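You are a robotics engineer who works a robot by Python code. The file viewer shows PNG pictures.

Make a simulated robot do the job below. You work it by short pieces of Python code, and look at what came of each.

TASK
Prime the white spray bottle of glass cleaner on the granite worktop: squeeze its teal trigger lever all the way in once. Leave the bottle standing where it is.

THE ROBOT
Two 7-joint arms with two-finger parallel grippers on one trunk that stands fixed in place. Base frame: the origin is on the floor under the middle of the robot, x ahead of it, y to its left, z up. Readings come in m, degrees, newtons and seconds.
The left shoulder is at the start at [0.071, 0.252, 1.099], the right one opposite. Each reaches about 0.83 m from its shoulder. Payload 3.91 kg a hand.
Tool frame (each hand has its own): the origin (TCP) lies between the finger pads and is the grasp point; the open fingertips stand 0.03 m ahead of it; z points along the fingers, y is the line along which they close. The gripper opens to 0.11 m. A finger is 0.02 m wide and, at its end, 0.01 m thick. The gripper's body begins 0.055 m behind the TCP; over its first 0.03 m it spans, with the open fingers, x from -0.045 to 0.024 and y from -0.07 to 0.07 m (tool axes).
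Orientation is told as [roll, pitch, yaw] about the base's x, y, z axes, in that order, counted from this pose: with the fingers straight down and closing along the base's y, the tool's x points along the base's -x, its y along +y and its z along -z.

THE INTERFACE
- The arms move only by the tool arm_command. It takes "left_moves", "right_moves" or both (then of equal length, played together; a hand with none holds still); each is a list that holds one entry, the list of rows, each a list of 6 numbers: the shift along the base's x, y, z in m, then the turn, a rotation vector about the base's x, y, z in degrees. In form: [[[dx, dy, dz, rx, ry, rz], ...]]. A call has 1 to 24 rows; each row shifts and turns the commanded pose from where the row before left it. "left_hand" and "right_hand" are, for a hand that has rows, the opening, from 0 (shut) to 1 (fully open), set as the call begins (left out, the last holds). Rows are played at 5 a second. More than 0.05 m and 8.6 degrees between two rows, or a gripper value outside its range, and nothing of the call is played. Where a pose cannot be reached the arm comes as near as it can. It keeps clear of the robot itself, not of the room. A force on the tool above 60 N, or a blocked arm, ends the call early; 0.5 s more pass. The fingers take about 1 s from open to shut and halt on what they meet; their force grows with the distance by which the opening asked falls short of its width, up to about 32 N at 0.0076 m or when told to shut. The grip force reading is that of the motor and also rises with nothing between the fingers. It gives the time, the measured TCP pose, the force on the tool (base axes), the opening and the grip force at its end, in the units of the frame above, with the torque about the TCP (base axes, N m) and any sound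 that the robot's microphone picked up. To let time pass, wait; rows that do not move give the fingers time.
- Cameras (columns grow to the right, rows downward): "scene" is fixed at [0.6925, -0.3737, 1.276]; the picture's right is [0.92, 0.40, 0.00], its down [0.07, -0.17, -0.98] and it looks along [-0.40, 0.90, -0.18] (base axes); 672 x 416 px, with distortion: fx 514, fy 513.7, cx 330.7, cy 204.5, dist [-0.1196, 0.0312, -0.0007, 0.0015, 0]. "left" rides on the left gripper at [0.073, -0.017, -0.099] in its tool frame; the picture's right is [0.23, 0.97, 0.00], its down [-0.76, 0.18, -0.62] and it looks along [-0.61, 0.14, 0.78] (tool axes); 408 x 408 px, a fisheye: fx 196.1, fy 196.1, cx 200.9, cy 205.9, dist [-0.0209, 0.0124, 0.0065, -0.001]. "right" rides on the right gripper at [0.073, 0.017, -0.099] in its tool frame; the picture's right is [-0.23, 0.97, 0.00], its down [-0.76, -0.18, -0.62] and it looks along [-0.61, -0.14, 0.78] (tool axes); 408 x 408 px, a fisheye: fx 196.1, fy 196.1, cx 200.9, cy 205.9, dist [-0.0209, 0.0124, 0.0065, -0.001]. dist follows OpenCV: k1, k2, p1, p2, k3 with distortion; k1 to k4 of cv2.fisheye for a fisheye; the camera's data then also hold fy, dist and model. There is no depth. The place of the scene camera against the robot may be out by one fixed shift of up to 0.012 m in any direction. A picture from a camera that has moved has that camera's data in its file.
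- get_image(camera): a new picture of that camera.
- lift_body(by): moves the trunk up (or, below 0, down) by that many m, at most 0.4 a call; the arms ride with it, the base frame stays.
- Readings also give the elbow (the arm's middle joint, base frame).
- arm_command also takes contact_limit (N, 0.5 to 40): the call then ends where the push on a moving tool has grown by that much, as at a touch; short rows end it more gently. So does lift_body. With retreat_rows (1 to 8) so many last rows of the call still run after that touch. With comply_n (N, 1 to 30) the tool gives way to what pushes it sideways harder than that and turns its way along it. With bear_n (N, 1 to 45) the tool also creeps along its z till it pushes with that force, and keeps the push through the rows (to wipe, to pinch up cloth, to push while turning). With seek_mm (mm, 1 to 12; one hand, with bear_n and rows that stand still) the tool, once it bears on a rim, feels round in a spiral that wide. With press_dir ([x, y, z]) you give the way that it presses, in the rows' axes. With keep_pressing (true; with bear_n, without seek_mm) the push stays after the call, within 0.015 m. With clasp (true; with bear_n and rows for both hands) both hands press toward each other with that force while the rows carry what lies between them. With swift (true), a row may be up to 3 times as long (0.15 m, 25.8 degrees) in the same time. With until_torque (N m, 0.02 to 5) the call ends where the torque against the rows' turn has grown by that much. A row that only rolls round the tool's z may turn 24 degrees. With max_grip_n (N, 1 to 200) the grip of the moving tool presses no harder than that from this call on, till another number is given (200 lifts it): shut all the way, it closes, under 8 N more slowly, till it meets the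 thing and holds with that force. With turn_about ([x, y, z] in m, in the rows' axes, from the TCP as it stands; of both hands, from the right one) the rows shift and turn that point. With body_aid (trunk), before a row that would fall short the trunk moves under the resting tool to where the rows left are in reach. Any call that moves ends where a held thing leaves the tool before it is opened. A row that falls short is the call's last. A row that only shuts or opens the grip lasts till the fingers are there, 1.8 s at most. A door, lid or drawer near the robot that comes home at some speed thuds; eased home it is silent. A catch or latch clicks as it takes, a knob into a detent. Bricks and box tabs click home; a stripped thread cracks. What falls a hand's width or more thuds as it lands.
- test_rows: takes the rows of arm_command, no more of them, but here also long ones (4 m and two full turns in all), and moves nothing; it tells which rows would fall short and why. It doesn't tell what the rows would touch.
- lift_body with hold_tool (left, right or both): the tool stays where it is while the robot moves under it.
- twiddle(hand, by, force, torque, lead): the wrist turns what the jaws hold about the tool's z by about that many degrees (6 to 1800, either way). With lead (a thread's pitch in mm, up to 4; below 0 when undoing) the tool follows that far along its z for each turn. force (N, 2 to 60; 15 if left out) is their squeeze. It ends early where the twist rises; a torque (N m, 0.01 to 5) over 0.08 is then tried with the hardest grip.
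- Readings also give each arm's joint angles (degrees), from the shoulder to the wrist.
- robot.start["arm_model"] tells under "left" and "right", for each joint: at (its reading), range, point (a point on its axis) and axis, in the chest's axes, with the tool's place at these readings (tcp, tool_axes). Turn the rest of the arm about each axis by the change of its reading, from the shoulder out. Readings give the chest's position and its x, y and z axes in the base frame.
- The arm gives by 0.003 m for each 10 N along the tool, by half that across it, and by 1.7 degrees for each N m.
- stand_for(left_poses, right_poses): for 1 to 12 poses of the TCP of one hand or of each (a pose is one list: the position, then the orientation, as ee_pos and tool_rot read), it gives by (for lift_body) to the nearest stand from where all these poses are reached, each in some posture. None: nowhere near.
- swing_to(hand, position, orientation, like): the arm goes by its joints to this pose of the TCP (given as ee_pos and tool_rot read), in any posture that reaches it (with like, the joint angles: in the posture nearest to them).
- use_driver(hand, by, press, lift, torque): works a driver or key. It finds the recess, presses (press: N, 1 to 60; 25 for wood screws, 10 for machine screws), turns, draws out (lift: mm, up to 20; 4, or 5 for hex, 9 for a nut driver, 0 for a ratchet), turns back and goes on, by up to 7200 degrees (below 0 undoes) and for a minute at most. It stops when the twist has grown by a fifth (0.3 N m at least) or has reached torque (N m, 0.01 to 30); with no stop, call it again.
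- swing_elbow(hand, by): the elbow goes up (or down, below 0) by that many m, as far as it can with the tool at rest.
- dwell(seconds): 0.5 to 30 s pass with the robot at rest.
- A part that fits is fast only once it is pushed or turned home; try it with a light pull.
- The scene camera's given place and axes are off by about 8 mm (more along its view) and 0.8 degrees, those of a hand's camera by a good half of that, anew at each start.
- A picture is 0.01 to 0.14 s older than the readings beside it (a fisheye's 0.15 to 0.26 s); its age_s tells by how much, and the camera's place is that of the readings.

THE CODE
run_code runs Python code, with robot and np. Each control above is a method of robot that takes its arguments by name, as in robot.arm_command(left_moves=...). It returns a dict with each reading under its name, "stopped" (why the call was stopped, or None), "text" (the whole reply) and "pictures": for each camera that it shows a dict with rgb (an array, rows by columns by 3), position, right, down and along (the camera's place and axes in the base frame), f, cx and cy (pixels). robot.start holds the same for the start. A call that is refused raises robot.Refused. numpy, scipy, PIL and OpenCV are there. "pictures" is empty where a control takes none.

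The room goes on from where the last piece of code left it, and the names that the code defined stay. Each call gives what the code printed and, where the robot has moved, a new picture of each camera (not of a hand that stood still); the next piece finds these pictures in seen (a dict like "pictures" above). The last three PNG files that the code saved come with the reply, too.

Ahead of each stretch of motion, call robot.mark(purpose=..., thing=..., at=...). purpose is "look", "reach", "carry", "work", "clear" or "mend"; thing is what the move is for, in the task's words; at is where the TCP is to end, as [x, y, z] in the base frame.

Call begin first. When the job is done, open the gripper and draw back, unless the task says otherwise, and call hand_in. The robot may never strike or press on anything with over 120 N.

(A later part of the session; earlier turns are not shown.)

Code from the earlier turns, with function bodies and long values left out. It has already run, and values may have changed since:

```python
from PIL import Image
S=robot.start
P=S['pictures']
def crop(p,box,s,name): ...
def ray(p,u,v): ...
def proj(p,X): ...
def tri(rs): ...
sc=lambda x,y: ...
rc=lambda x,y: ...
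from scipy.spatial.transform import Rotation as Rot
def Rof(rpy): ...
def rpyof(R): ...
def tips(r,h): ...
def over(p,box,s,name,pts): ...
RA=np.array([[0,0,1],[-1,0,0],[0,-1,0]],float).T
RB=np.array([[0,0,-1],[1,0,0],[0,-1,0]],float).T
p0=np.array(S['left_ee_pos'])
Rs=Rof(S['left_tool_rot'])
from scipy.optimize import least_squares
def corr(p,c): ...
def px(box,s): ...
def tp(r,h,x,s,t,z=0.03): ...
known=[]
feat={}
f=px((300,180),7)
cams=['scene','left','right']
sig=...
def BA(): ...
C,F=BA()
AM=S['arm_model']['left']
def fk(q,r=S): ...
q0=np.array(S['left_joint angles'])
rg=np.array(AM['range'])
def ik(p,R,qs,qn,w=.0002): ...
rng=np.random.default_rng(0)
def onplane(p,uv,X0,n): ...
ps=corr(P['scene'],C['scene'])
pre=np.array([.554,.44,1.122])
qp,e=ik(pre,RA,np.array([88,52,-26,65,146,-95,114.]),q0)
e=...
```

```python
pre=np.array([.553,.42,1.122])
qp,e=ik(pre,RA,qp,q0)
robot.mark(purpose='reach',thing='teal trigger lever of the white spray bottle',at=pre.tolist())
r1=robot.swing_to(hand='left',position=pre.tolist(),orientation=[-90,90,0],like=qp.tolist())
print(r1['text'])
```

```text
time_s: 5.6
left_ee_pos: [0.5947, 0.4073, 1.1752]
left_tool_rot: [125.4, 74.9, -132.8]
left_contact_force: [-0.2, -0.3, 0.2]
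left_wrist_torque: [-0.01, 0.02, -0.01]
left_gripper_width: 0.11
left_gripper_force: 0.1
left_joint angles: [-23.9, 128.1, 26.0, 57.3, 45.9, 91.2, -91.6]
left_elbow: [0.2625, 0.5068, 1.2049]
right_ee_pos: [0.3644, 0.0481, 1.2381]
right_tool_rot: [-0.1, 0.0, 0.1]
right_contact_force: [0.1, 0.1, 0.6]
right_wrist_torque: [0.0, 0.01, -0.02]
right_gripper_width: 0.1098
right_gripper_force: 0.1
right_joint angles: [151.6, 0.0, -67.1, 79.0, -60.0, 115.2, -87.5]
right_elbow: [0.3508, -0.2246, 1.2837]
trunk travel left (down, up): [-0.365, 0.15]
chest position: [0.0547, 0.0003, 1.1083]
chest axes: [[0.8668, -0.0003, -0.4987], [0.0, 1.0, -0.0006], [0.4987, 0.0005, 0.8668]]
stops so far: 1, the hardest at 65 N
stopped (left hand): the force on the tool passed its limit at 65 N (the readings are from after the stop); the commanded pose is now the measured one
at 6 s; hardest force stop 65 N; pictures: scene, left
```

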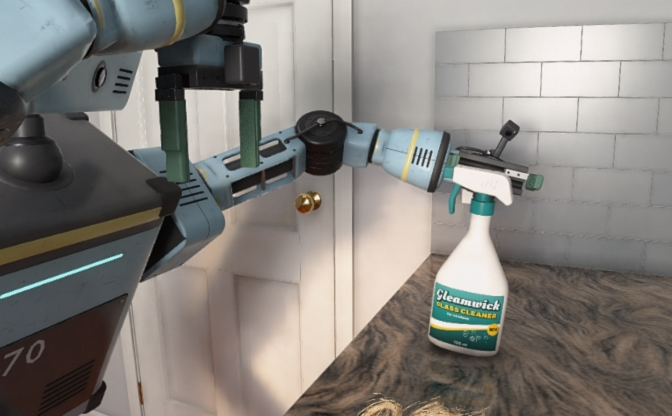

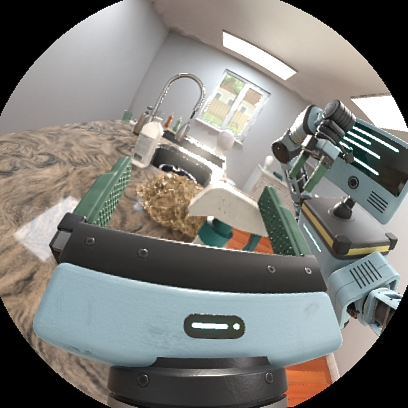

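```python
old=dict(seen)
g={c:robot.get_image(camera=c) for c in ('scene','left','right')}
print(g['left']['text'])
P1={c:g[c]['pictures'][c] for c in g}
def side(ps,box,s,name):
    ims=[Image.fromarray(p['rgb']).crop(box) for p in ps];w,h=ims[0].size
    o=Image.new('RGB',(w*s*len(ps),h*s))
    for i,im in enumerate(ims):o.paste(im.resize((w*s,h*s),Image.BICUBIC),(i*w*s,0))
    o.save(name)
side([P['scene'],old['scene'],P1['scene']],(415,110,555,370),4,'a.png')
side([old['left'],P1['left']],(170,160,320,280),6,'b.png')
side([P['right'],P1['right']],(290,130,408,270),7,'c.png')
```

```text
taken
at 7 s; pictures: a.png, b.png, c.png
```

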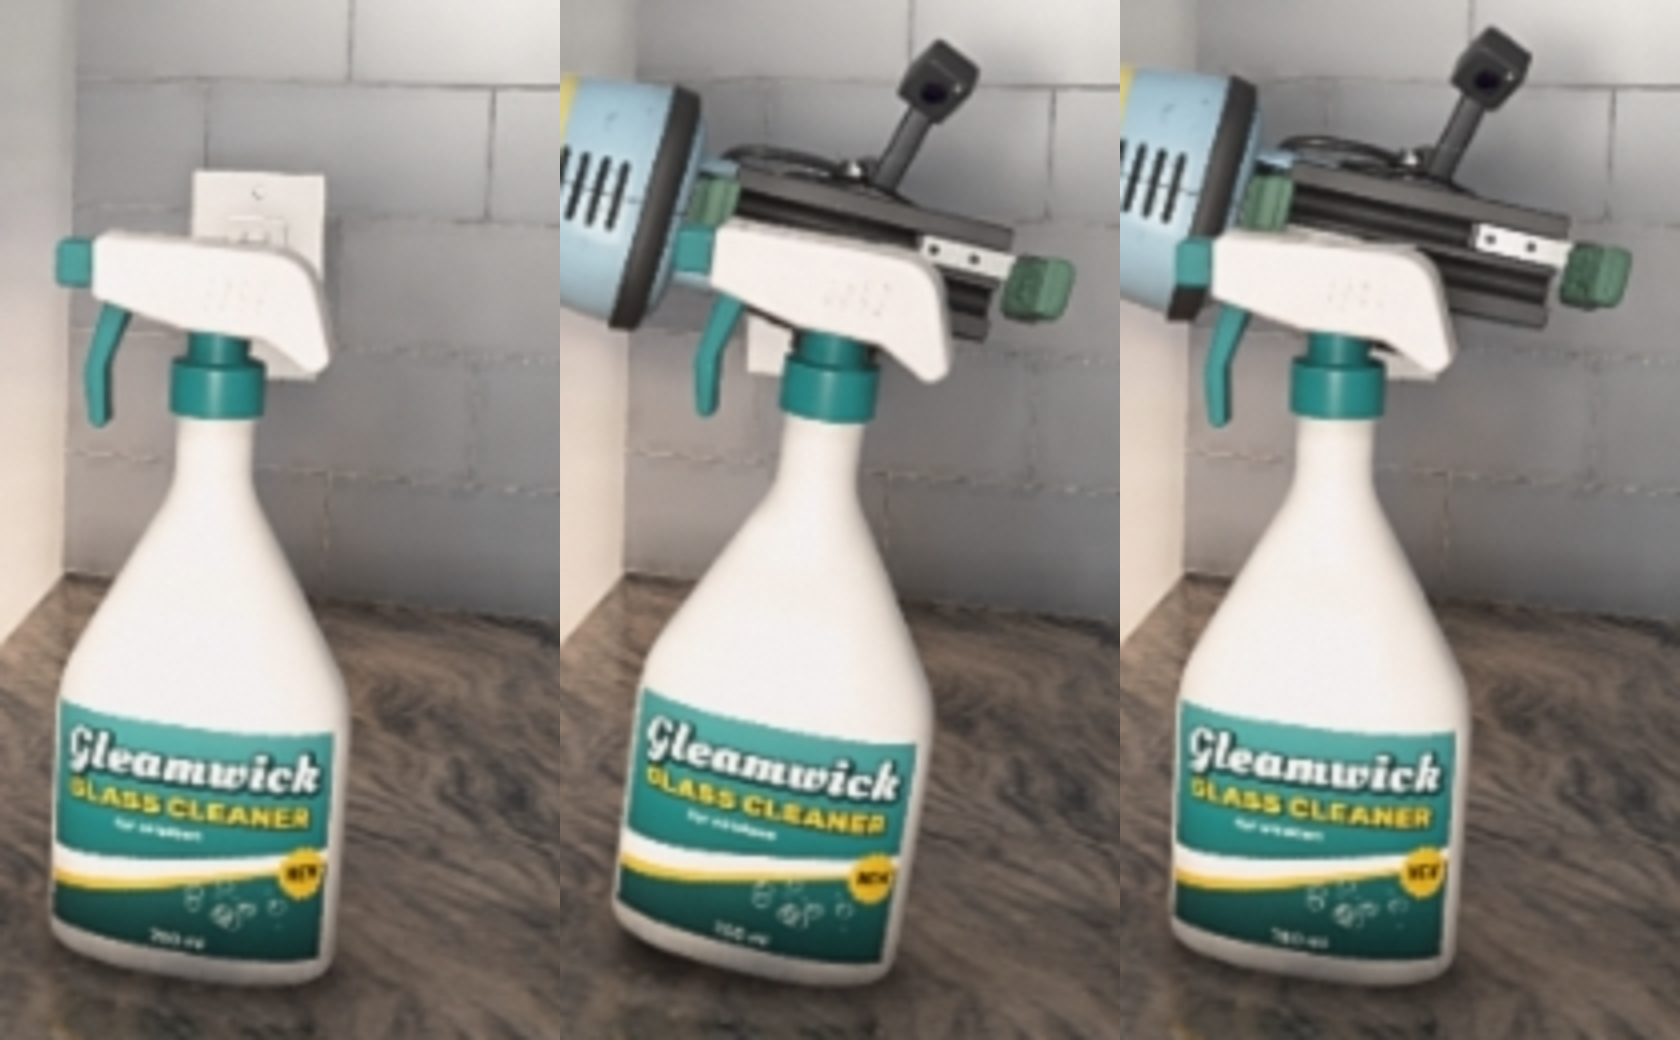

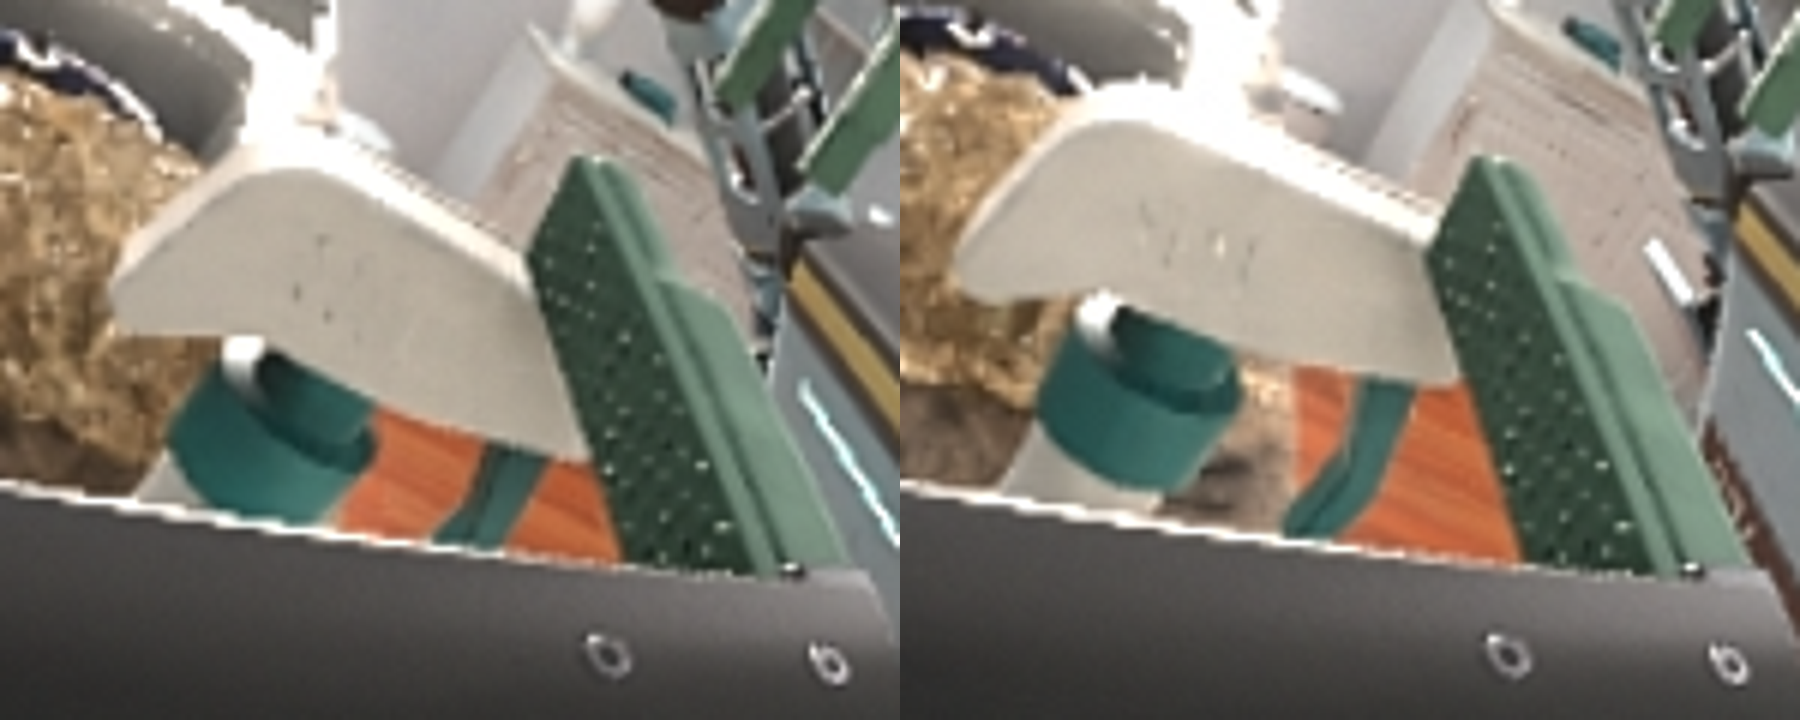

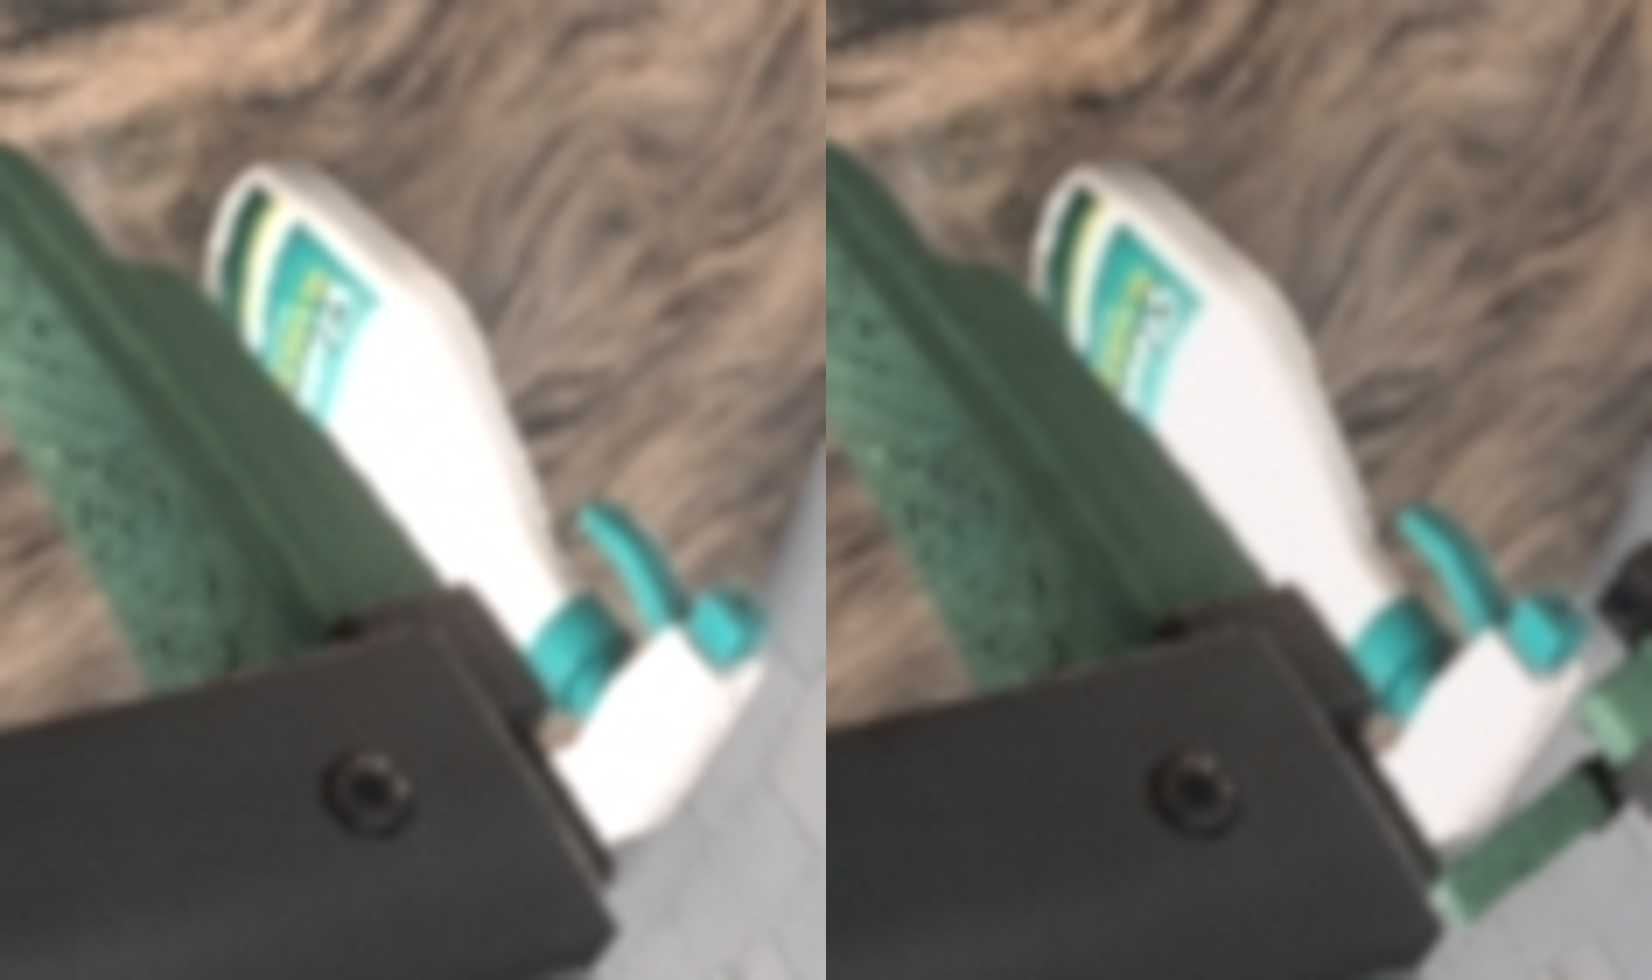

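```python
def avg(c,n=4):
    ps=[robot.get_image(camera=c)['pictures'][c] for i in range(n)]
    p=dict(ps[-1]);p['rgb']=np.mean([q['rgb'] for q in ps],0).astype(np.uint8);return p
P2={c:avg(c) for c in ('scene','left','right')}
def ax(p):return np.array([p['right'],p['down'],p['along']]).T
Rc=Rs.T@ax(P['left']);tc=Rs.T@(P['left']['position']-p0)
def tcpof(p):
    R=ax(p)@Rc.T;return p['position']-R@tc,R
print(tcpof(P2['left']),Rof(r1['left_tool_rot']),r1['left_ee_pos'])
crop(P2['left'],(170,160,290,260),10,'a.png')
crop(P2['scene'],(415,140,555,235),10,'b.png')
over(corr(P2['left'],C['left']),(170,160,290,260),10,'c.png',np.vstack([list(F.values())[:4],tips(r1,'left')]))
print((proj(corr(P2['scene'],C['scene']),[tp(r1,'left',0,-1,.005),tp(r1,'left',0,1,.005),corr(P2['left'],C['left'])['position']])+.5-[415,140])*10)
```

```text
(array([0.5919, 0.4065, 1.1803]), array([[ 0.1549, -0.9642,  0.2153],
       [ 0.1752, -0.1878, -0.9666],
       [ 0.9722,  0.1874,  0.1398]])) [[ 0.177  -0.9597  0.2181]
 [ 0.1911 -0.1838 -0.9642]
 [ 0.9655  0.2123  0.1509]] [0.5947, 0.4073, 1.1752]
[[1240.6242  411.2124]
 [ 405.1228  213.0842]
 [ 923.7053 -146.5713]]
at 7 s; pictures: a.png, b.png, c.png
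```

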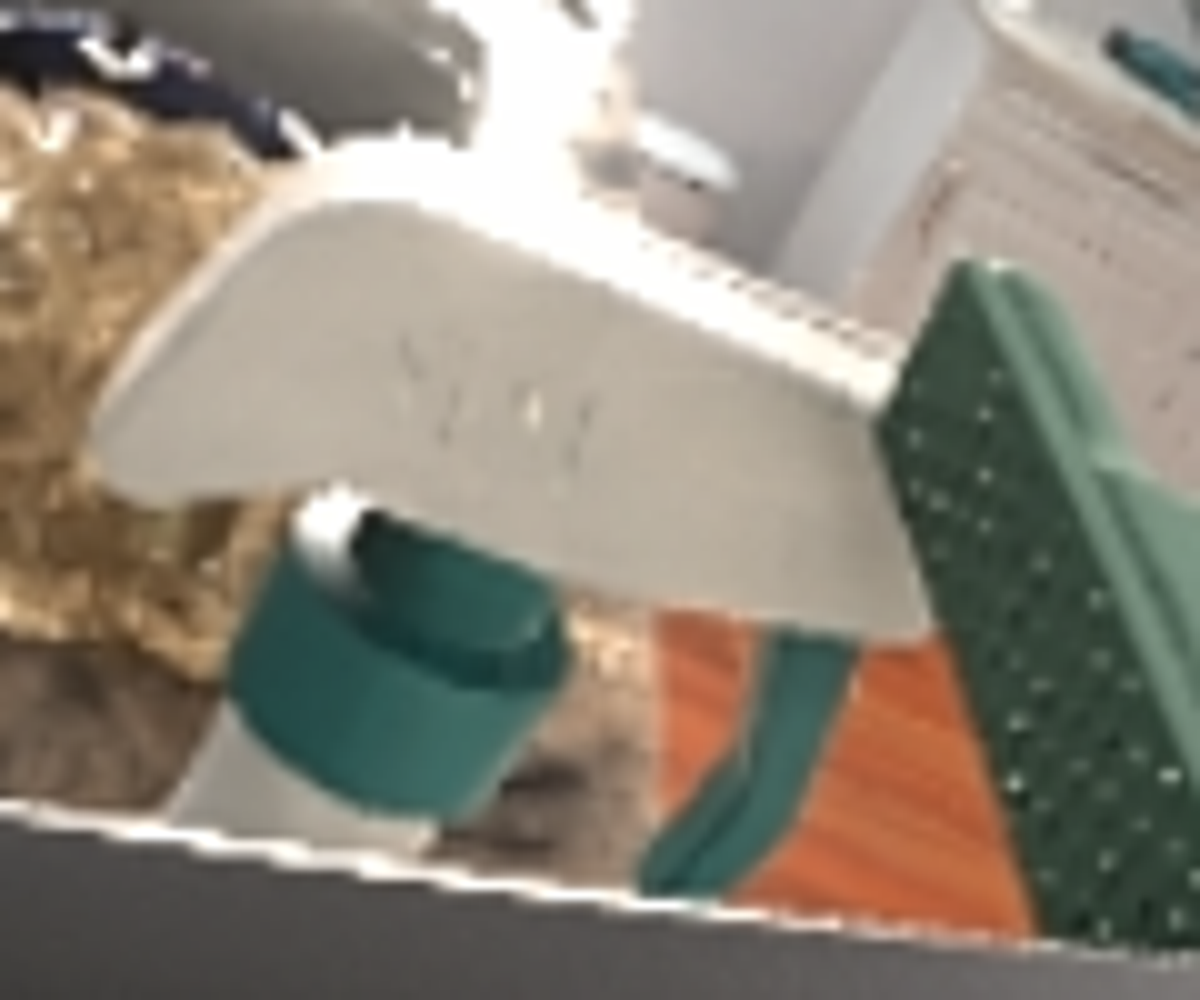

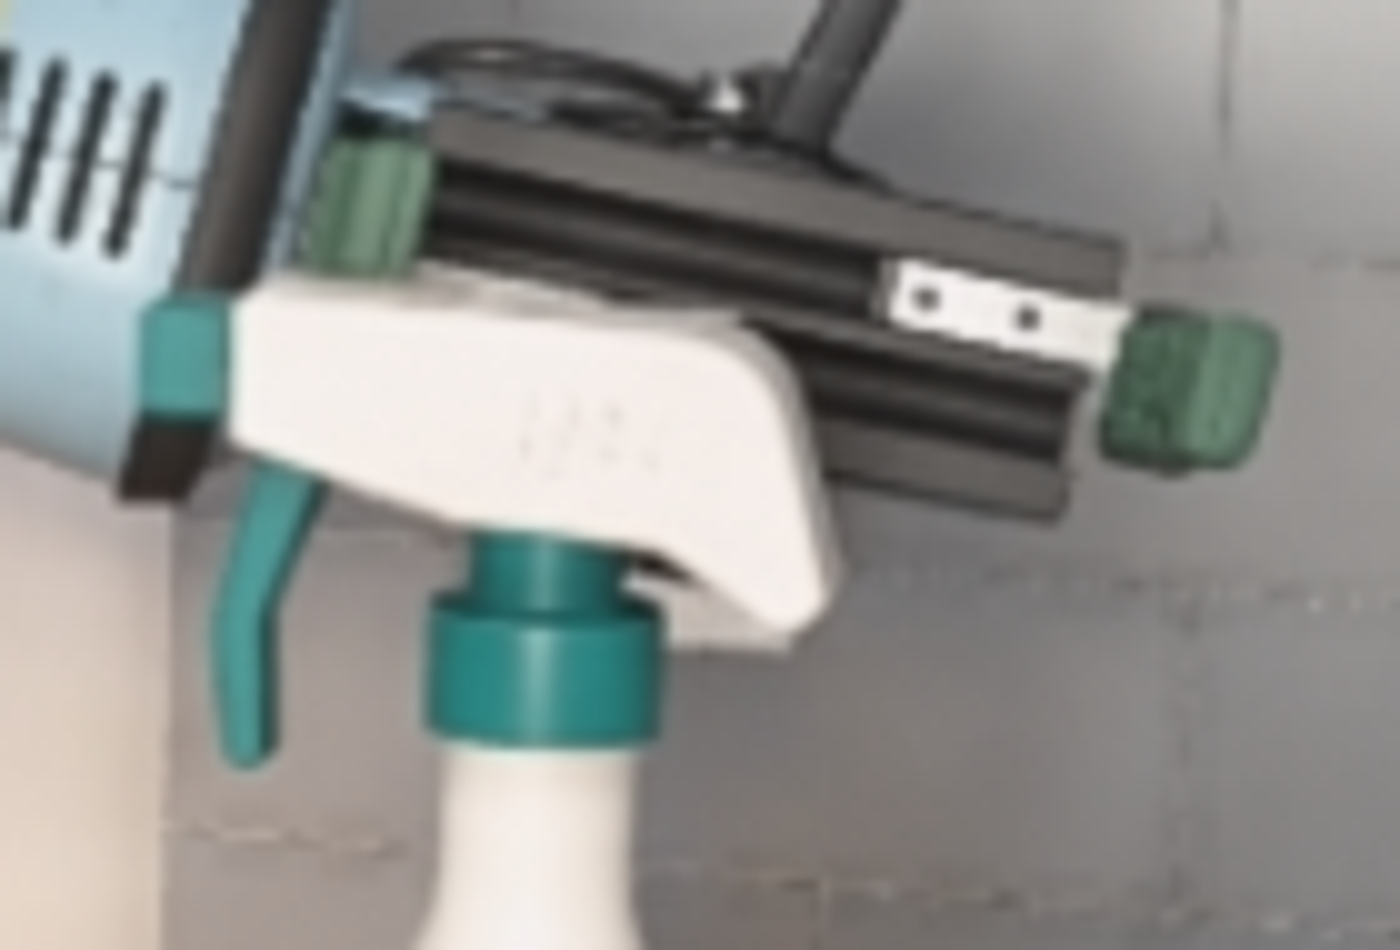

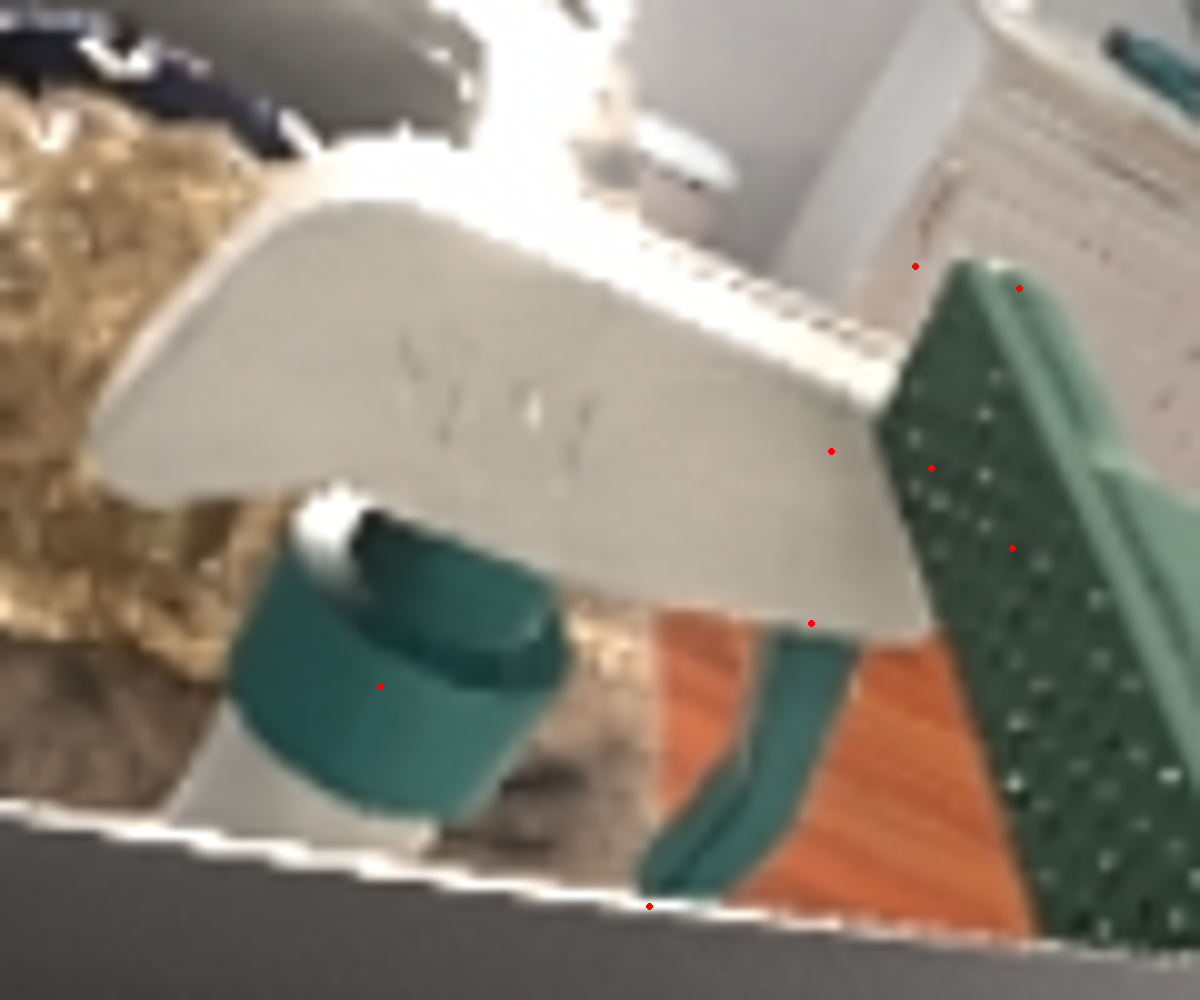

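```python
pc,Rcur=tcpof(P2['left']);Rcur=Rot.from_matrix(Rcur).as_matrix()
f=px((415,140),10)
known.append(('scene',P2['scene'],pc+Rcur@[0,.06,.03],f(392,207),.7))
known.append(('scene',P2['scene'],pc+Rcur@[0,-.06,.03],f(1230,393),.7))
f=px((170,160),10)
feat['collar'].append(('left',P2['left'],f(398,660),.8))
feat['tip'].append(('left',P2['left'],f(672,885),1.5))
feat['bend']=[('scene',P['scene'],np.array(sc(247,512)),.7),('left',P2['left'],f(768,797),1.),('right',P['right'],np.array(rc(638,556)),1.)]
f=px((290,130),7)
known.append(('right',P1['right'],pc+Rcur@[0,.06,.03],f(1607-826,730),1.2))
known.append(('right',P1['right'],pc+Rcur@[0,-.06,.03],f(1452-826,903),1.5))
C,F=BA()
ps=corr(P['scene'],C['scene'])
for n,uv in dict(tipbot=(247,668),trigfront=(215,540),trigfrontlow=(222,640),collarR=(661,580),collarRbot=(659,635),collarRtop=(663,512),tail=(788,533)).items():
    print(n,onplane(ps,sc(*uv),F['collar'],np.array([0,1,0.])))
# head's top edge, for the yaw
pl=corr(P2['left'],C['left']);f=px((170,160),10)
print([onplane(pl,f(*uv),np.array([0,0,1.182]),np.array([0,0,1.])) for uv in [(450,215),(650,310),(870,412)]])
print([onplane(corr(P['left'],C['left']),px((120,180),10)(*uv),np.array([0,0,z]),np.array([0,0,1.])) for uv,z in [((410,238),.912),((385,520),1.01)]])
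def rows_to(p,R,way):
    out=[]
    for p2,R2,n in way:
        rv=Rot.from_matrix(R2@R.T).as_rotvec(degrees=True)
        out+=[[float(x) for x in np.concatenate([(np.array(p2)-p)/n,rv/n])]]*n
        p=np.array(p2);R=R2
    return out
for yaw in(-5,0,4):
    Rg=Rof([-90,90,yaw])
    rows=rows_to(pc,Rcur,[(pc+[-.012,.017,0],Rcur,2),([.552,.41,1.122],Rg,6),([.553,.362,1.122],Rg,4)])
    print(yaw,robot.test_rows(left_moves=[rows])['text'])
```

```text
scene [-0.0076 -0.0028  0.0065] [-0.8266 -0.7606 -0.0063]
left [ 0.0023 -0.0025 -0.0057] [-0.2106  0.2854  0.2892]
right [-0.0026  0.002   0.0063] [-0.2338  0.0889 -0.1867]
tip [0.5273 0.3449 1.1177] [0.0009 0.002  0.001 ]
nozzle [0.5165 0.345  1.1756] [0.001  0.0028 0.0011]
collar [0.5681 0.3485 1.133 ] [0.0007 0.0016 0.0008]
trigtop [0.5319 0.3483 1.1597] [0.0011 0.0029 0.0011]
corner [0.4065 0.8262 0.9137] [0.0023 0.0066 0.0031]
outlet [0.4749 0.8132 1.1645] [0.0019 0.0053 0.0019]
tile [0.4811 0.8185 1.2155] [0.0023 0.0056 0.0021]
bend [0.5259 0.35   1.1378] [0.0008 0.0017 0.0008]
[-1.  -0.4  0.5 -1.4 -1.3 -0.   0.8 -0.8 -1.9 -0.6  0.8  0.8 -0.9  0.7
  2.1 -0.7  0.3 -0.5 -0.   0.4  0.  -0.6 -0.1  0.2  0.5 -0.1 -0.1 -0.2
 -0.3  0.1  0.5 -0.4  0.1 -0.  -0.2 -0.6  1.4  1.2 -0.9 -0.7 -0.4  0.3
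 -0.3 -0.3  0.3 -0.5 -0.4 -0.2 -0.1 -0.  -0.2 -0.3 -0.2 -0.  -0.5  0.1
  0.1 -0.3 -0.3 -0.4 -0.2  0.3  0.4  1.1  0.   0.2 -0.2  0.3  0.4  0.5
 -0.2  0.2  0.2  0.6 -0.1  0.2  0.1  0.4 -0.1  0.4  0.2  0.4  0.3  0.2
  0.1 -0.4  0.4 -0.7]
tipbot [0.5269 0.3485 1.1155]
trigfront [0.5215 0.3485 1.1339]
trigfrontlow [0.5231 0.3485 1.1193]
collarR [0.5847 0.3485 1.1332]
collarRbot [0.5849 0.3485 1.1254]
collarRtop [0.5845 0.3485 1.1429]
tail [0.6016 0.3485 1.1412]
[array([0.5852, 0.3556, 1.182 ]), array([0.5649, 0.3551, 1.182 ]), array([0.5409, 0.3529, 1.182 ])]
[array([0.519 , 0.3489, 0.912 ]), array([0.5221, 0.3583, 1.01  ])]
-5 every row is in reach
0 every row is in reach
4 every row is in reach
at 7 s; pictures: scene
```

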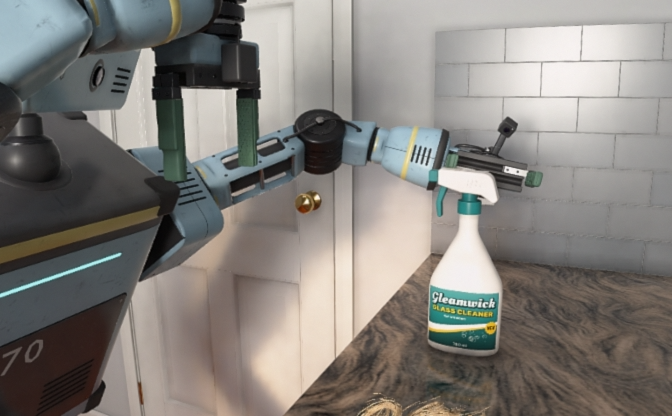

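```python
pre=[.553,.41,1.123]
rows=rows_to(pc,Rcur,[(pc+[-.008,.017,0],Rcur,2),(pre,RA,6)])
robot.mark(purpose='mend',thing='teal trigger lever of the white spray bottle',at=pre)
r2=robot.arm_command(left_moves=[rows],left_hand=0.78)
print(r2['text']);print(Rof(r2['left_tool_rot']))
P3={c:avg(c) for c in ('scene','left')}
print(tcpof(P3['left']))
over(corr(P3['left'],C['left']),(100,80,300,260),6,'a.png',np.vstack([[F[k] for k in('tip','nozzle','collar','bend')],tips(r2,'left')]))
over(corr(P3['scene'],C['scene']),(395,140,535,245),10,'b.png',tips(r2,'left'))
```

```text
time_s: 8.6
left_ee_pos: [0.5544, 0.4119, 1.1202]
left_tool_rot: [134.3, 89.4, -136.0]
left_contact_force: [0.1, -0.6, 0.6]
left_wrist_torque: [-0.03, 0.01, 0.0]
left_gripper_width: 0.0861
left_gripper_force: 0.1
left_joint angles: [-28.9, 128.1, 26.7, 54.2, 34.9, 104.0, -106.4]
left_elbow: [0.2717, 0.5032, 1.1891]
right_ee_pos: [0.3625, 0.0487, 1.2378]
right_tool_rot: [0.0, -0.1, 0.1]
right_contact_force: [-0.3, -0.3, -0.2]
right_wrist_torque: [0.01, 0.0, 0.02]
right_gripper_width: 0.1098
right_gripper_force: 0.2
right_joint angles: [151.5, 0.1, -67.1, 79.2, -60.0, 115.1, -87.5]
right_elbow: [0.3508, -0.2246, 1.2837]
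left joints allow a turn about the tool's z of: [70.0, -290.0]
trunk travel left (down, up): [-0.365, 0.15]
chest position: [0.0527, -0.0002, 1.1082]
chest axes: [[0.8677, 0.0, -0.4972], [0.0, 1.0, -0.0001], [0.4972, 0.0001, 0.8677]]
stops so far: 1, the hardest at 65 N
[[ 0.0075 -1.     -0.0052]
 [ 0.0073  0.0053 -1.    ]
 [ 0.9999  0.0075  0.0073]]
(array([0.552 , 0.4117, 1.1218]), array([[ 0.0039, -1.    , -0.0051],
       [ 0.0084,  0.0051, -1.    ],
       [ 1.    ,  0.0038,  0.0084]]))
at 9 s; pictures: scene, left, a.png, b.png
```

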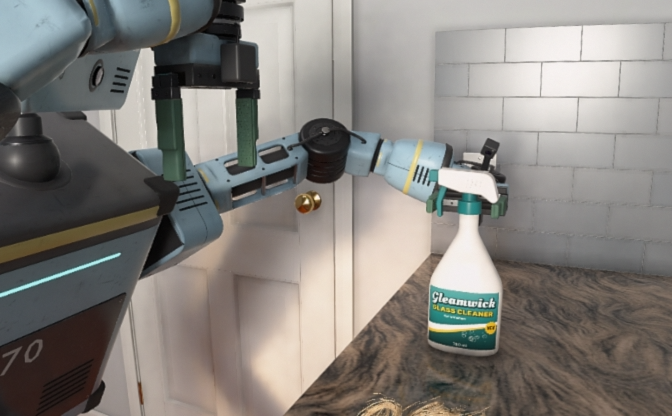

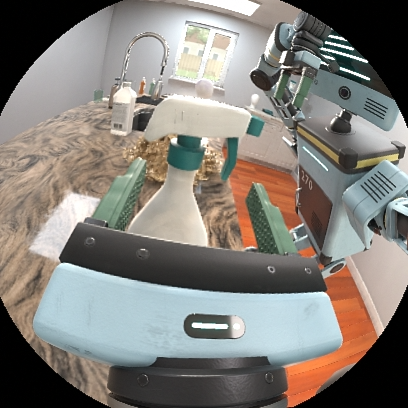

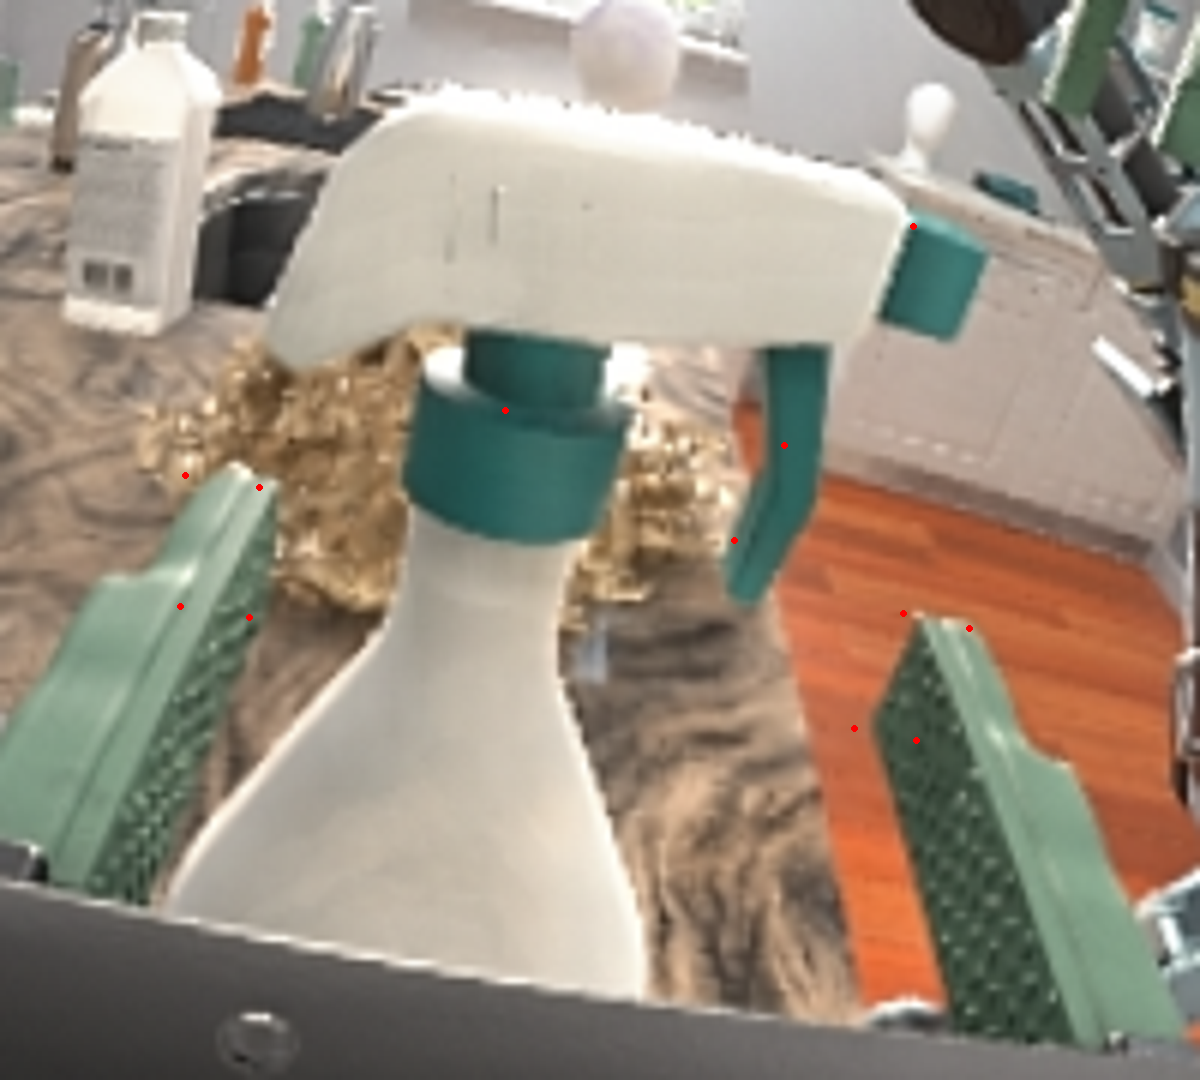

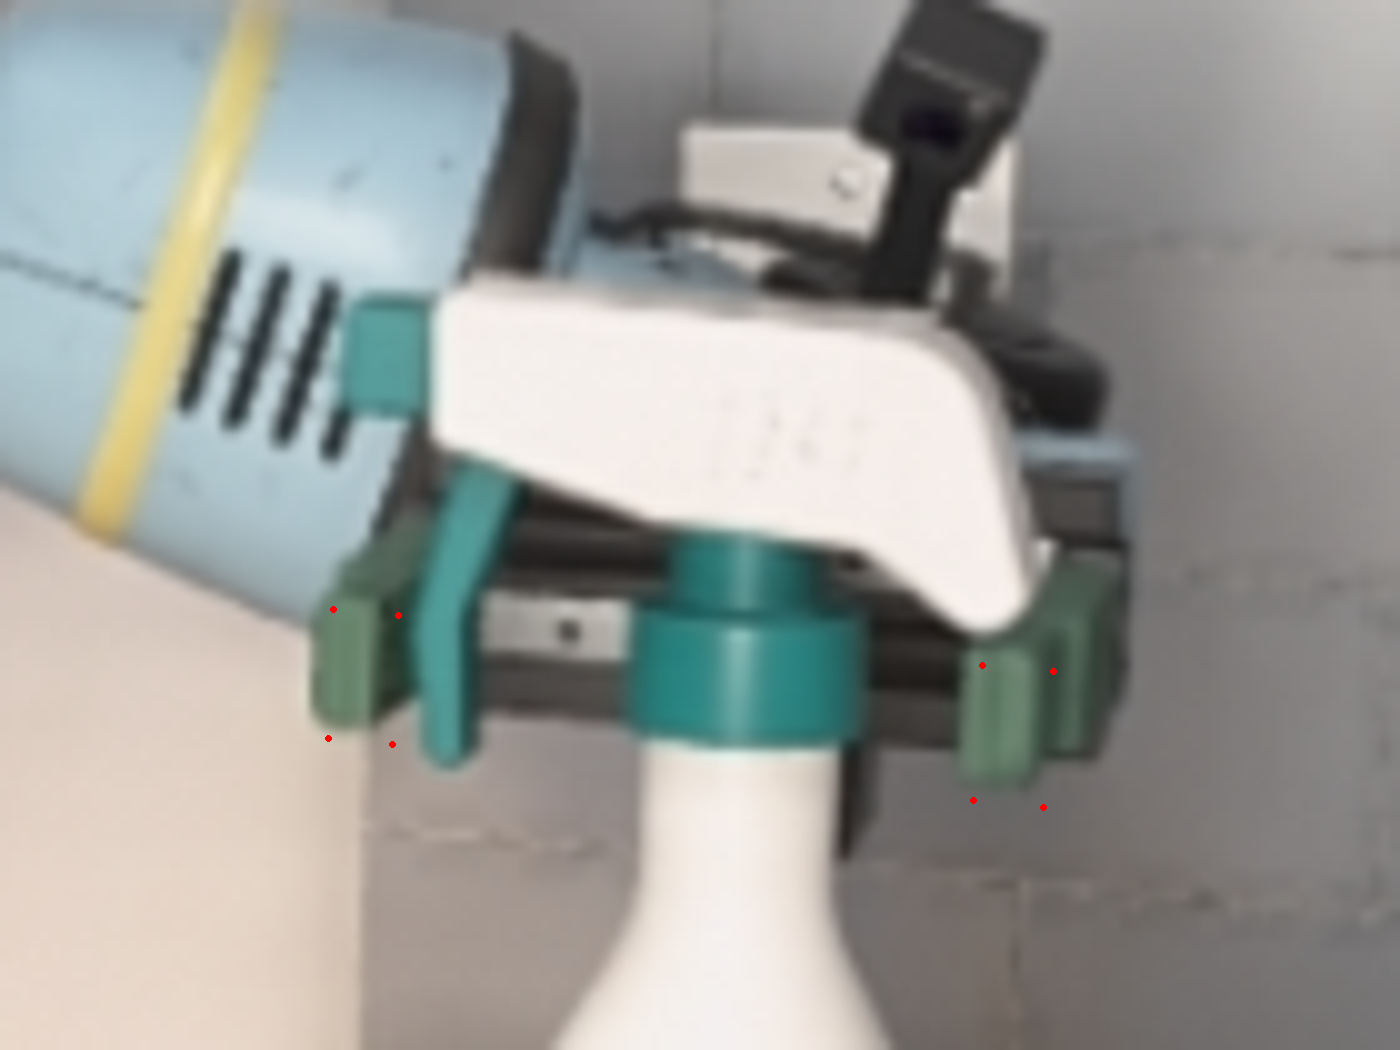

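```python
pc,Rcur=tcpof(P3['left']);Rcur=Rot.from_matrix(Rcur).as_matrix()
f=px((395,140),10);w=.0861/2
known.append(('scene',P3['scene'],pc+Rcur@[0,w+.005,.03],f(345,660),.5))
known.append(('scene',P3['scene'],pc+Rcur@[0,-w-.005,.03],f(997,716),.5))
f=px((100,80),6)
for x,s,uv in [(.01,-1,(279,480)),(-.01,-1,(270,605)),(.01,1,(922,612)),(-.01,1,(872,720))]:
    known.append(('left',P3['left'],pc+Rcur@[x,s*w,.03],f(*uv),1.))
for n,uv in dict(nozzle=(928,272),collar=(520,440),tip=(750,582),bend=(790,492)).items():
    feat[n].append(('left',P3['left'],f(*uv),.8))
C,F=BA()
ps=corr(P['scene'],C['scene']);pl=corr(P3['left'],C['left'])
for n,uv in dict(tipbot=(247,668),trigfront=(215,540),trigfrontlow=(222,640),collarR=(661,580),collarRbot=(659,635),collarRtop=(663,512),tail=(788,533)).items():
    print(n,onplane(ps,sc(*uv),F['collar'],np.array([0,1,0.])))
for n,uv,dy in [('tail',(298,372),.011),('trigfront',(815,510),.005),('collarback',(408,440),0),('collarfront',(620,460),0)]:
    print(n,onplane(pl,f(*uv),F['collar']+[0,dy,0],np.array([0,1,0.])))
```

```text
scene [-0.0081 -0.0021  0.0066] [-0.7981 -0.7354  0.1461]
left [ 0.0025 -0.0029 -0.0087] [-0.3711  0.1455  0.1085]
right [-0.0029  0.0024  0.0061] [-0.0327  0.2864 -0.4777]
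tip [0.5254 0.3503 1.1153] [0.0007 0.0014 0.0007]
nozzle [0.515  0.3523 1.1727] [0.0007 0.0018 0.0006]
collar [0.5669 0.3499 1.1313] [0.0005 0.0015 0.0007]
trigtop [0.5312 0.3513 1.1584] [0.001  0.0029 0.0011]
corner [0.4062 0.8269 0.9129] [0.0022 0.0065 0.003 ]
outlet [0.475  0.816  1.1638] [0.0019 0.0052 0.0018]
tile [0.4812 0.8217 1.2152] [0.0023 0.0055 0.0021]
bend [0.5248 0.3538 1.1353] [0.0006 0.0014 0.0007]
[-1.  -0.3  0.6 -1.3 -1.2  0.2  0.8 -1.  -2.9 -1.1  0.4  0.3 -1.   0.8
  2.  -0.1  0.8 -1.4  0.2  0.2  0.1 -0.9 -0.1  0.1  0.4 -0.2  1.5  0.5
  1.2  0.3 -0.3  0.1 -0.6  0.1 -0.2 -0.8  1.3  1.1 -0.9 -0.1 -0.6  0.9
 -0.3 -1.1  0.3 -1.7 -1.   0.7 -0.7  0.7  0.7  0.4  0.2  0.   1.4  0.2
  0.9  0.9 -0.3 -0.2 -0.4  0.6 -0.8  0.1  0.6 -0.9 -0.4  3.  -1.  -1.7
  0.3  0.8  0.8 -1.9 -0.2 -1.  -1.1  0.7 -0.1  1.1  0.4  2.4 -1.2 -2.2
 -0.2  0.3  0.4  0.6 -0.2  0.2  0.1  0.4  0.  -0.  -0.  -0.1 -0.   0.
  0.   0.   0.1  1.2 -0.5  3.2  0.5 -1.2 -0.1 -3.2]
tipbot [0.5264 0.3499 1.1144]
trigfront [0.521  0.3499 1.1328]
trigfrontlow [0.5226 0.3499 1.1182]
collarR [0.5844 0.3499 1.132 ]
collarRbot [0.5845 0.3499 1.1241]
collarRtop [0.5842 0.3499 1.1417]
tail [0.6014 0.3499 1.14  ]
tail [0.599  0.3609 1.1388]
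trigfront [0.5194 0.3549 1.1312]
collarback [0.5826 0.3499 1.1263]
collarfront [0.55   0.3499 1.1299]
at 9 s; pictures: none, as the robot has not moved
```

```python
gp=[.552,.357,1.1225]
robot.mark(purpose='reach',thing='teal trigger lever of the white spray bottle',at=gp)
d=np.array(gp)-pc
rows=[list(map(float,d*k))+[0,0,0] for k in(.2,.25,.25,.2,.1)]
r3=robot.arm_command(left_moves=[rows],left_hand=0.70)
def brief(r):print({k:r[k] for k in('time_s','left_ee_pos','left_contact_force','left_wrist_torque','left_gripper_width','left_gripper_force','stopped')},[l for l in r['text'].split('\n') if 'sound' in l or 'heard' in l])
brief(r3)
def look():
    Q={c:avg(c,3) for c in ('scene','left','right')}
    print(tcpof(Q['left'])[0])
    crop(Q['left'],(100,90,320,280),5,'a.png');crop(Q['scene'],(395,140,535,245),9,'b.png');crop(Q['right'],(330,170,408,270),10,'c.png')
    return Q
P4=look()
```

```text
{'time_s': 10.1, 'left_ee_pos': [0.5559, 0.357, 1.1218], 'left_contact_force': [-1.3, -0.4, 0.1], 'left_wrist_torque': [0.02, -0.04, 0.0], 'left_gripper_width': 0.077, 'left_gripper_force': 0.1, 'stopped': None} []
[0.5537 0.354  1.1223]
at 10 s; pictures: scene, left, a.png, b.png, c.png
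```

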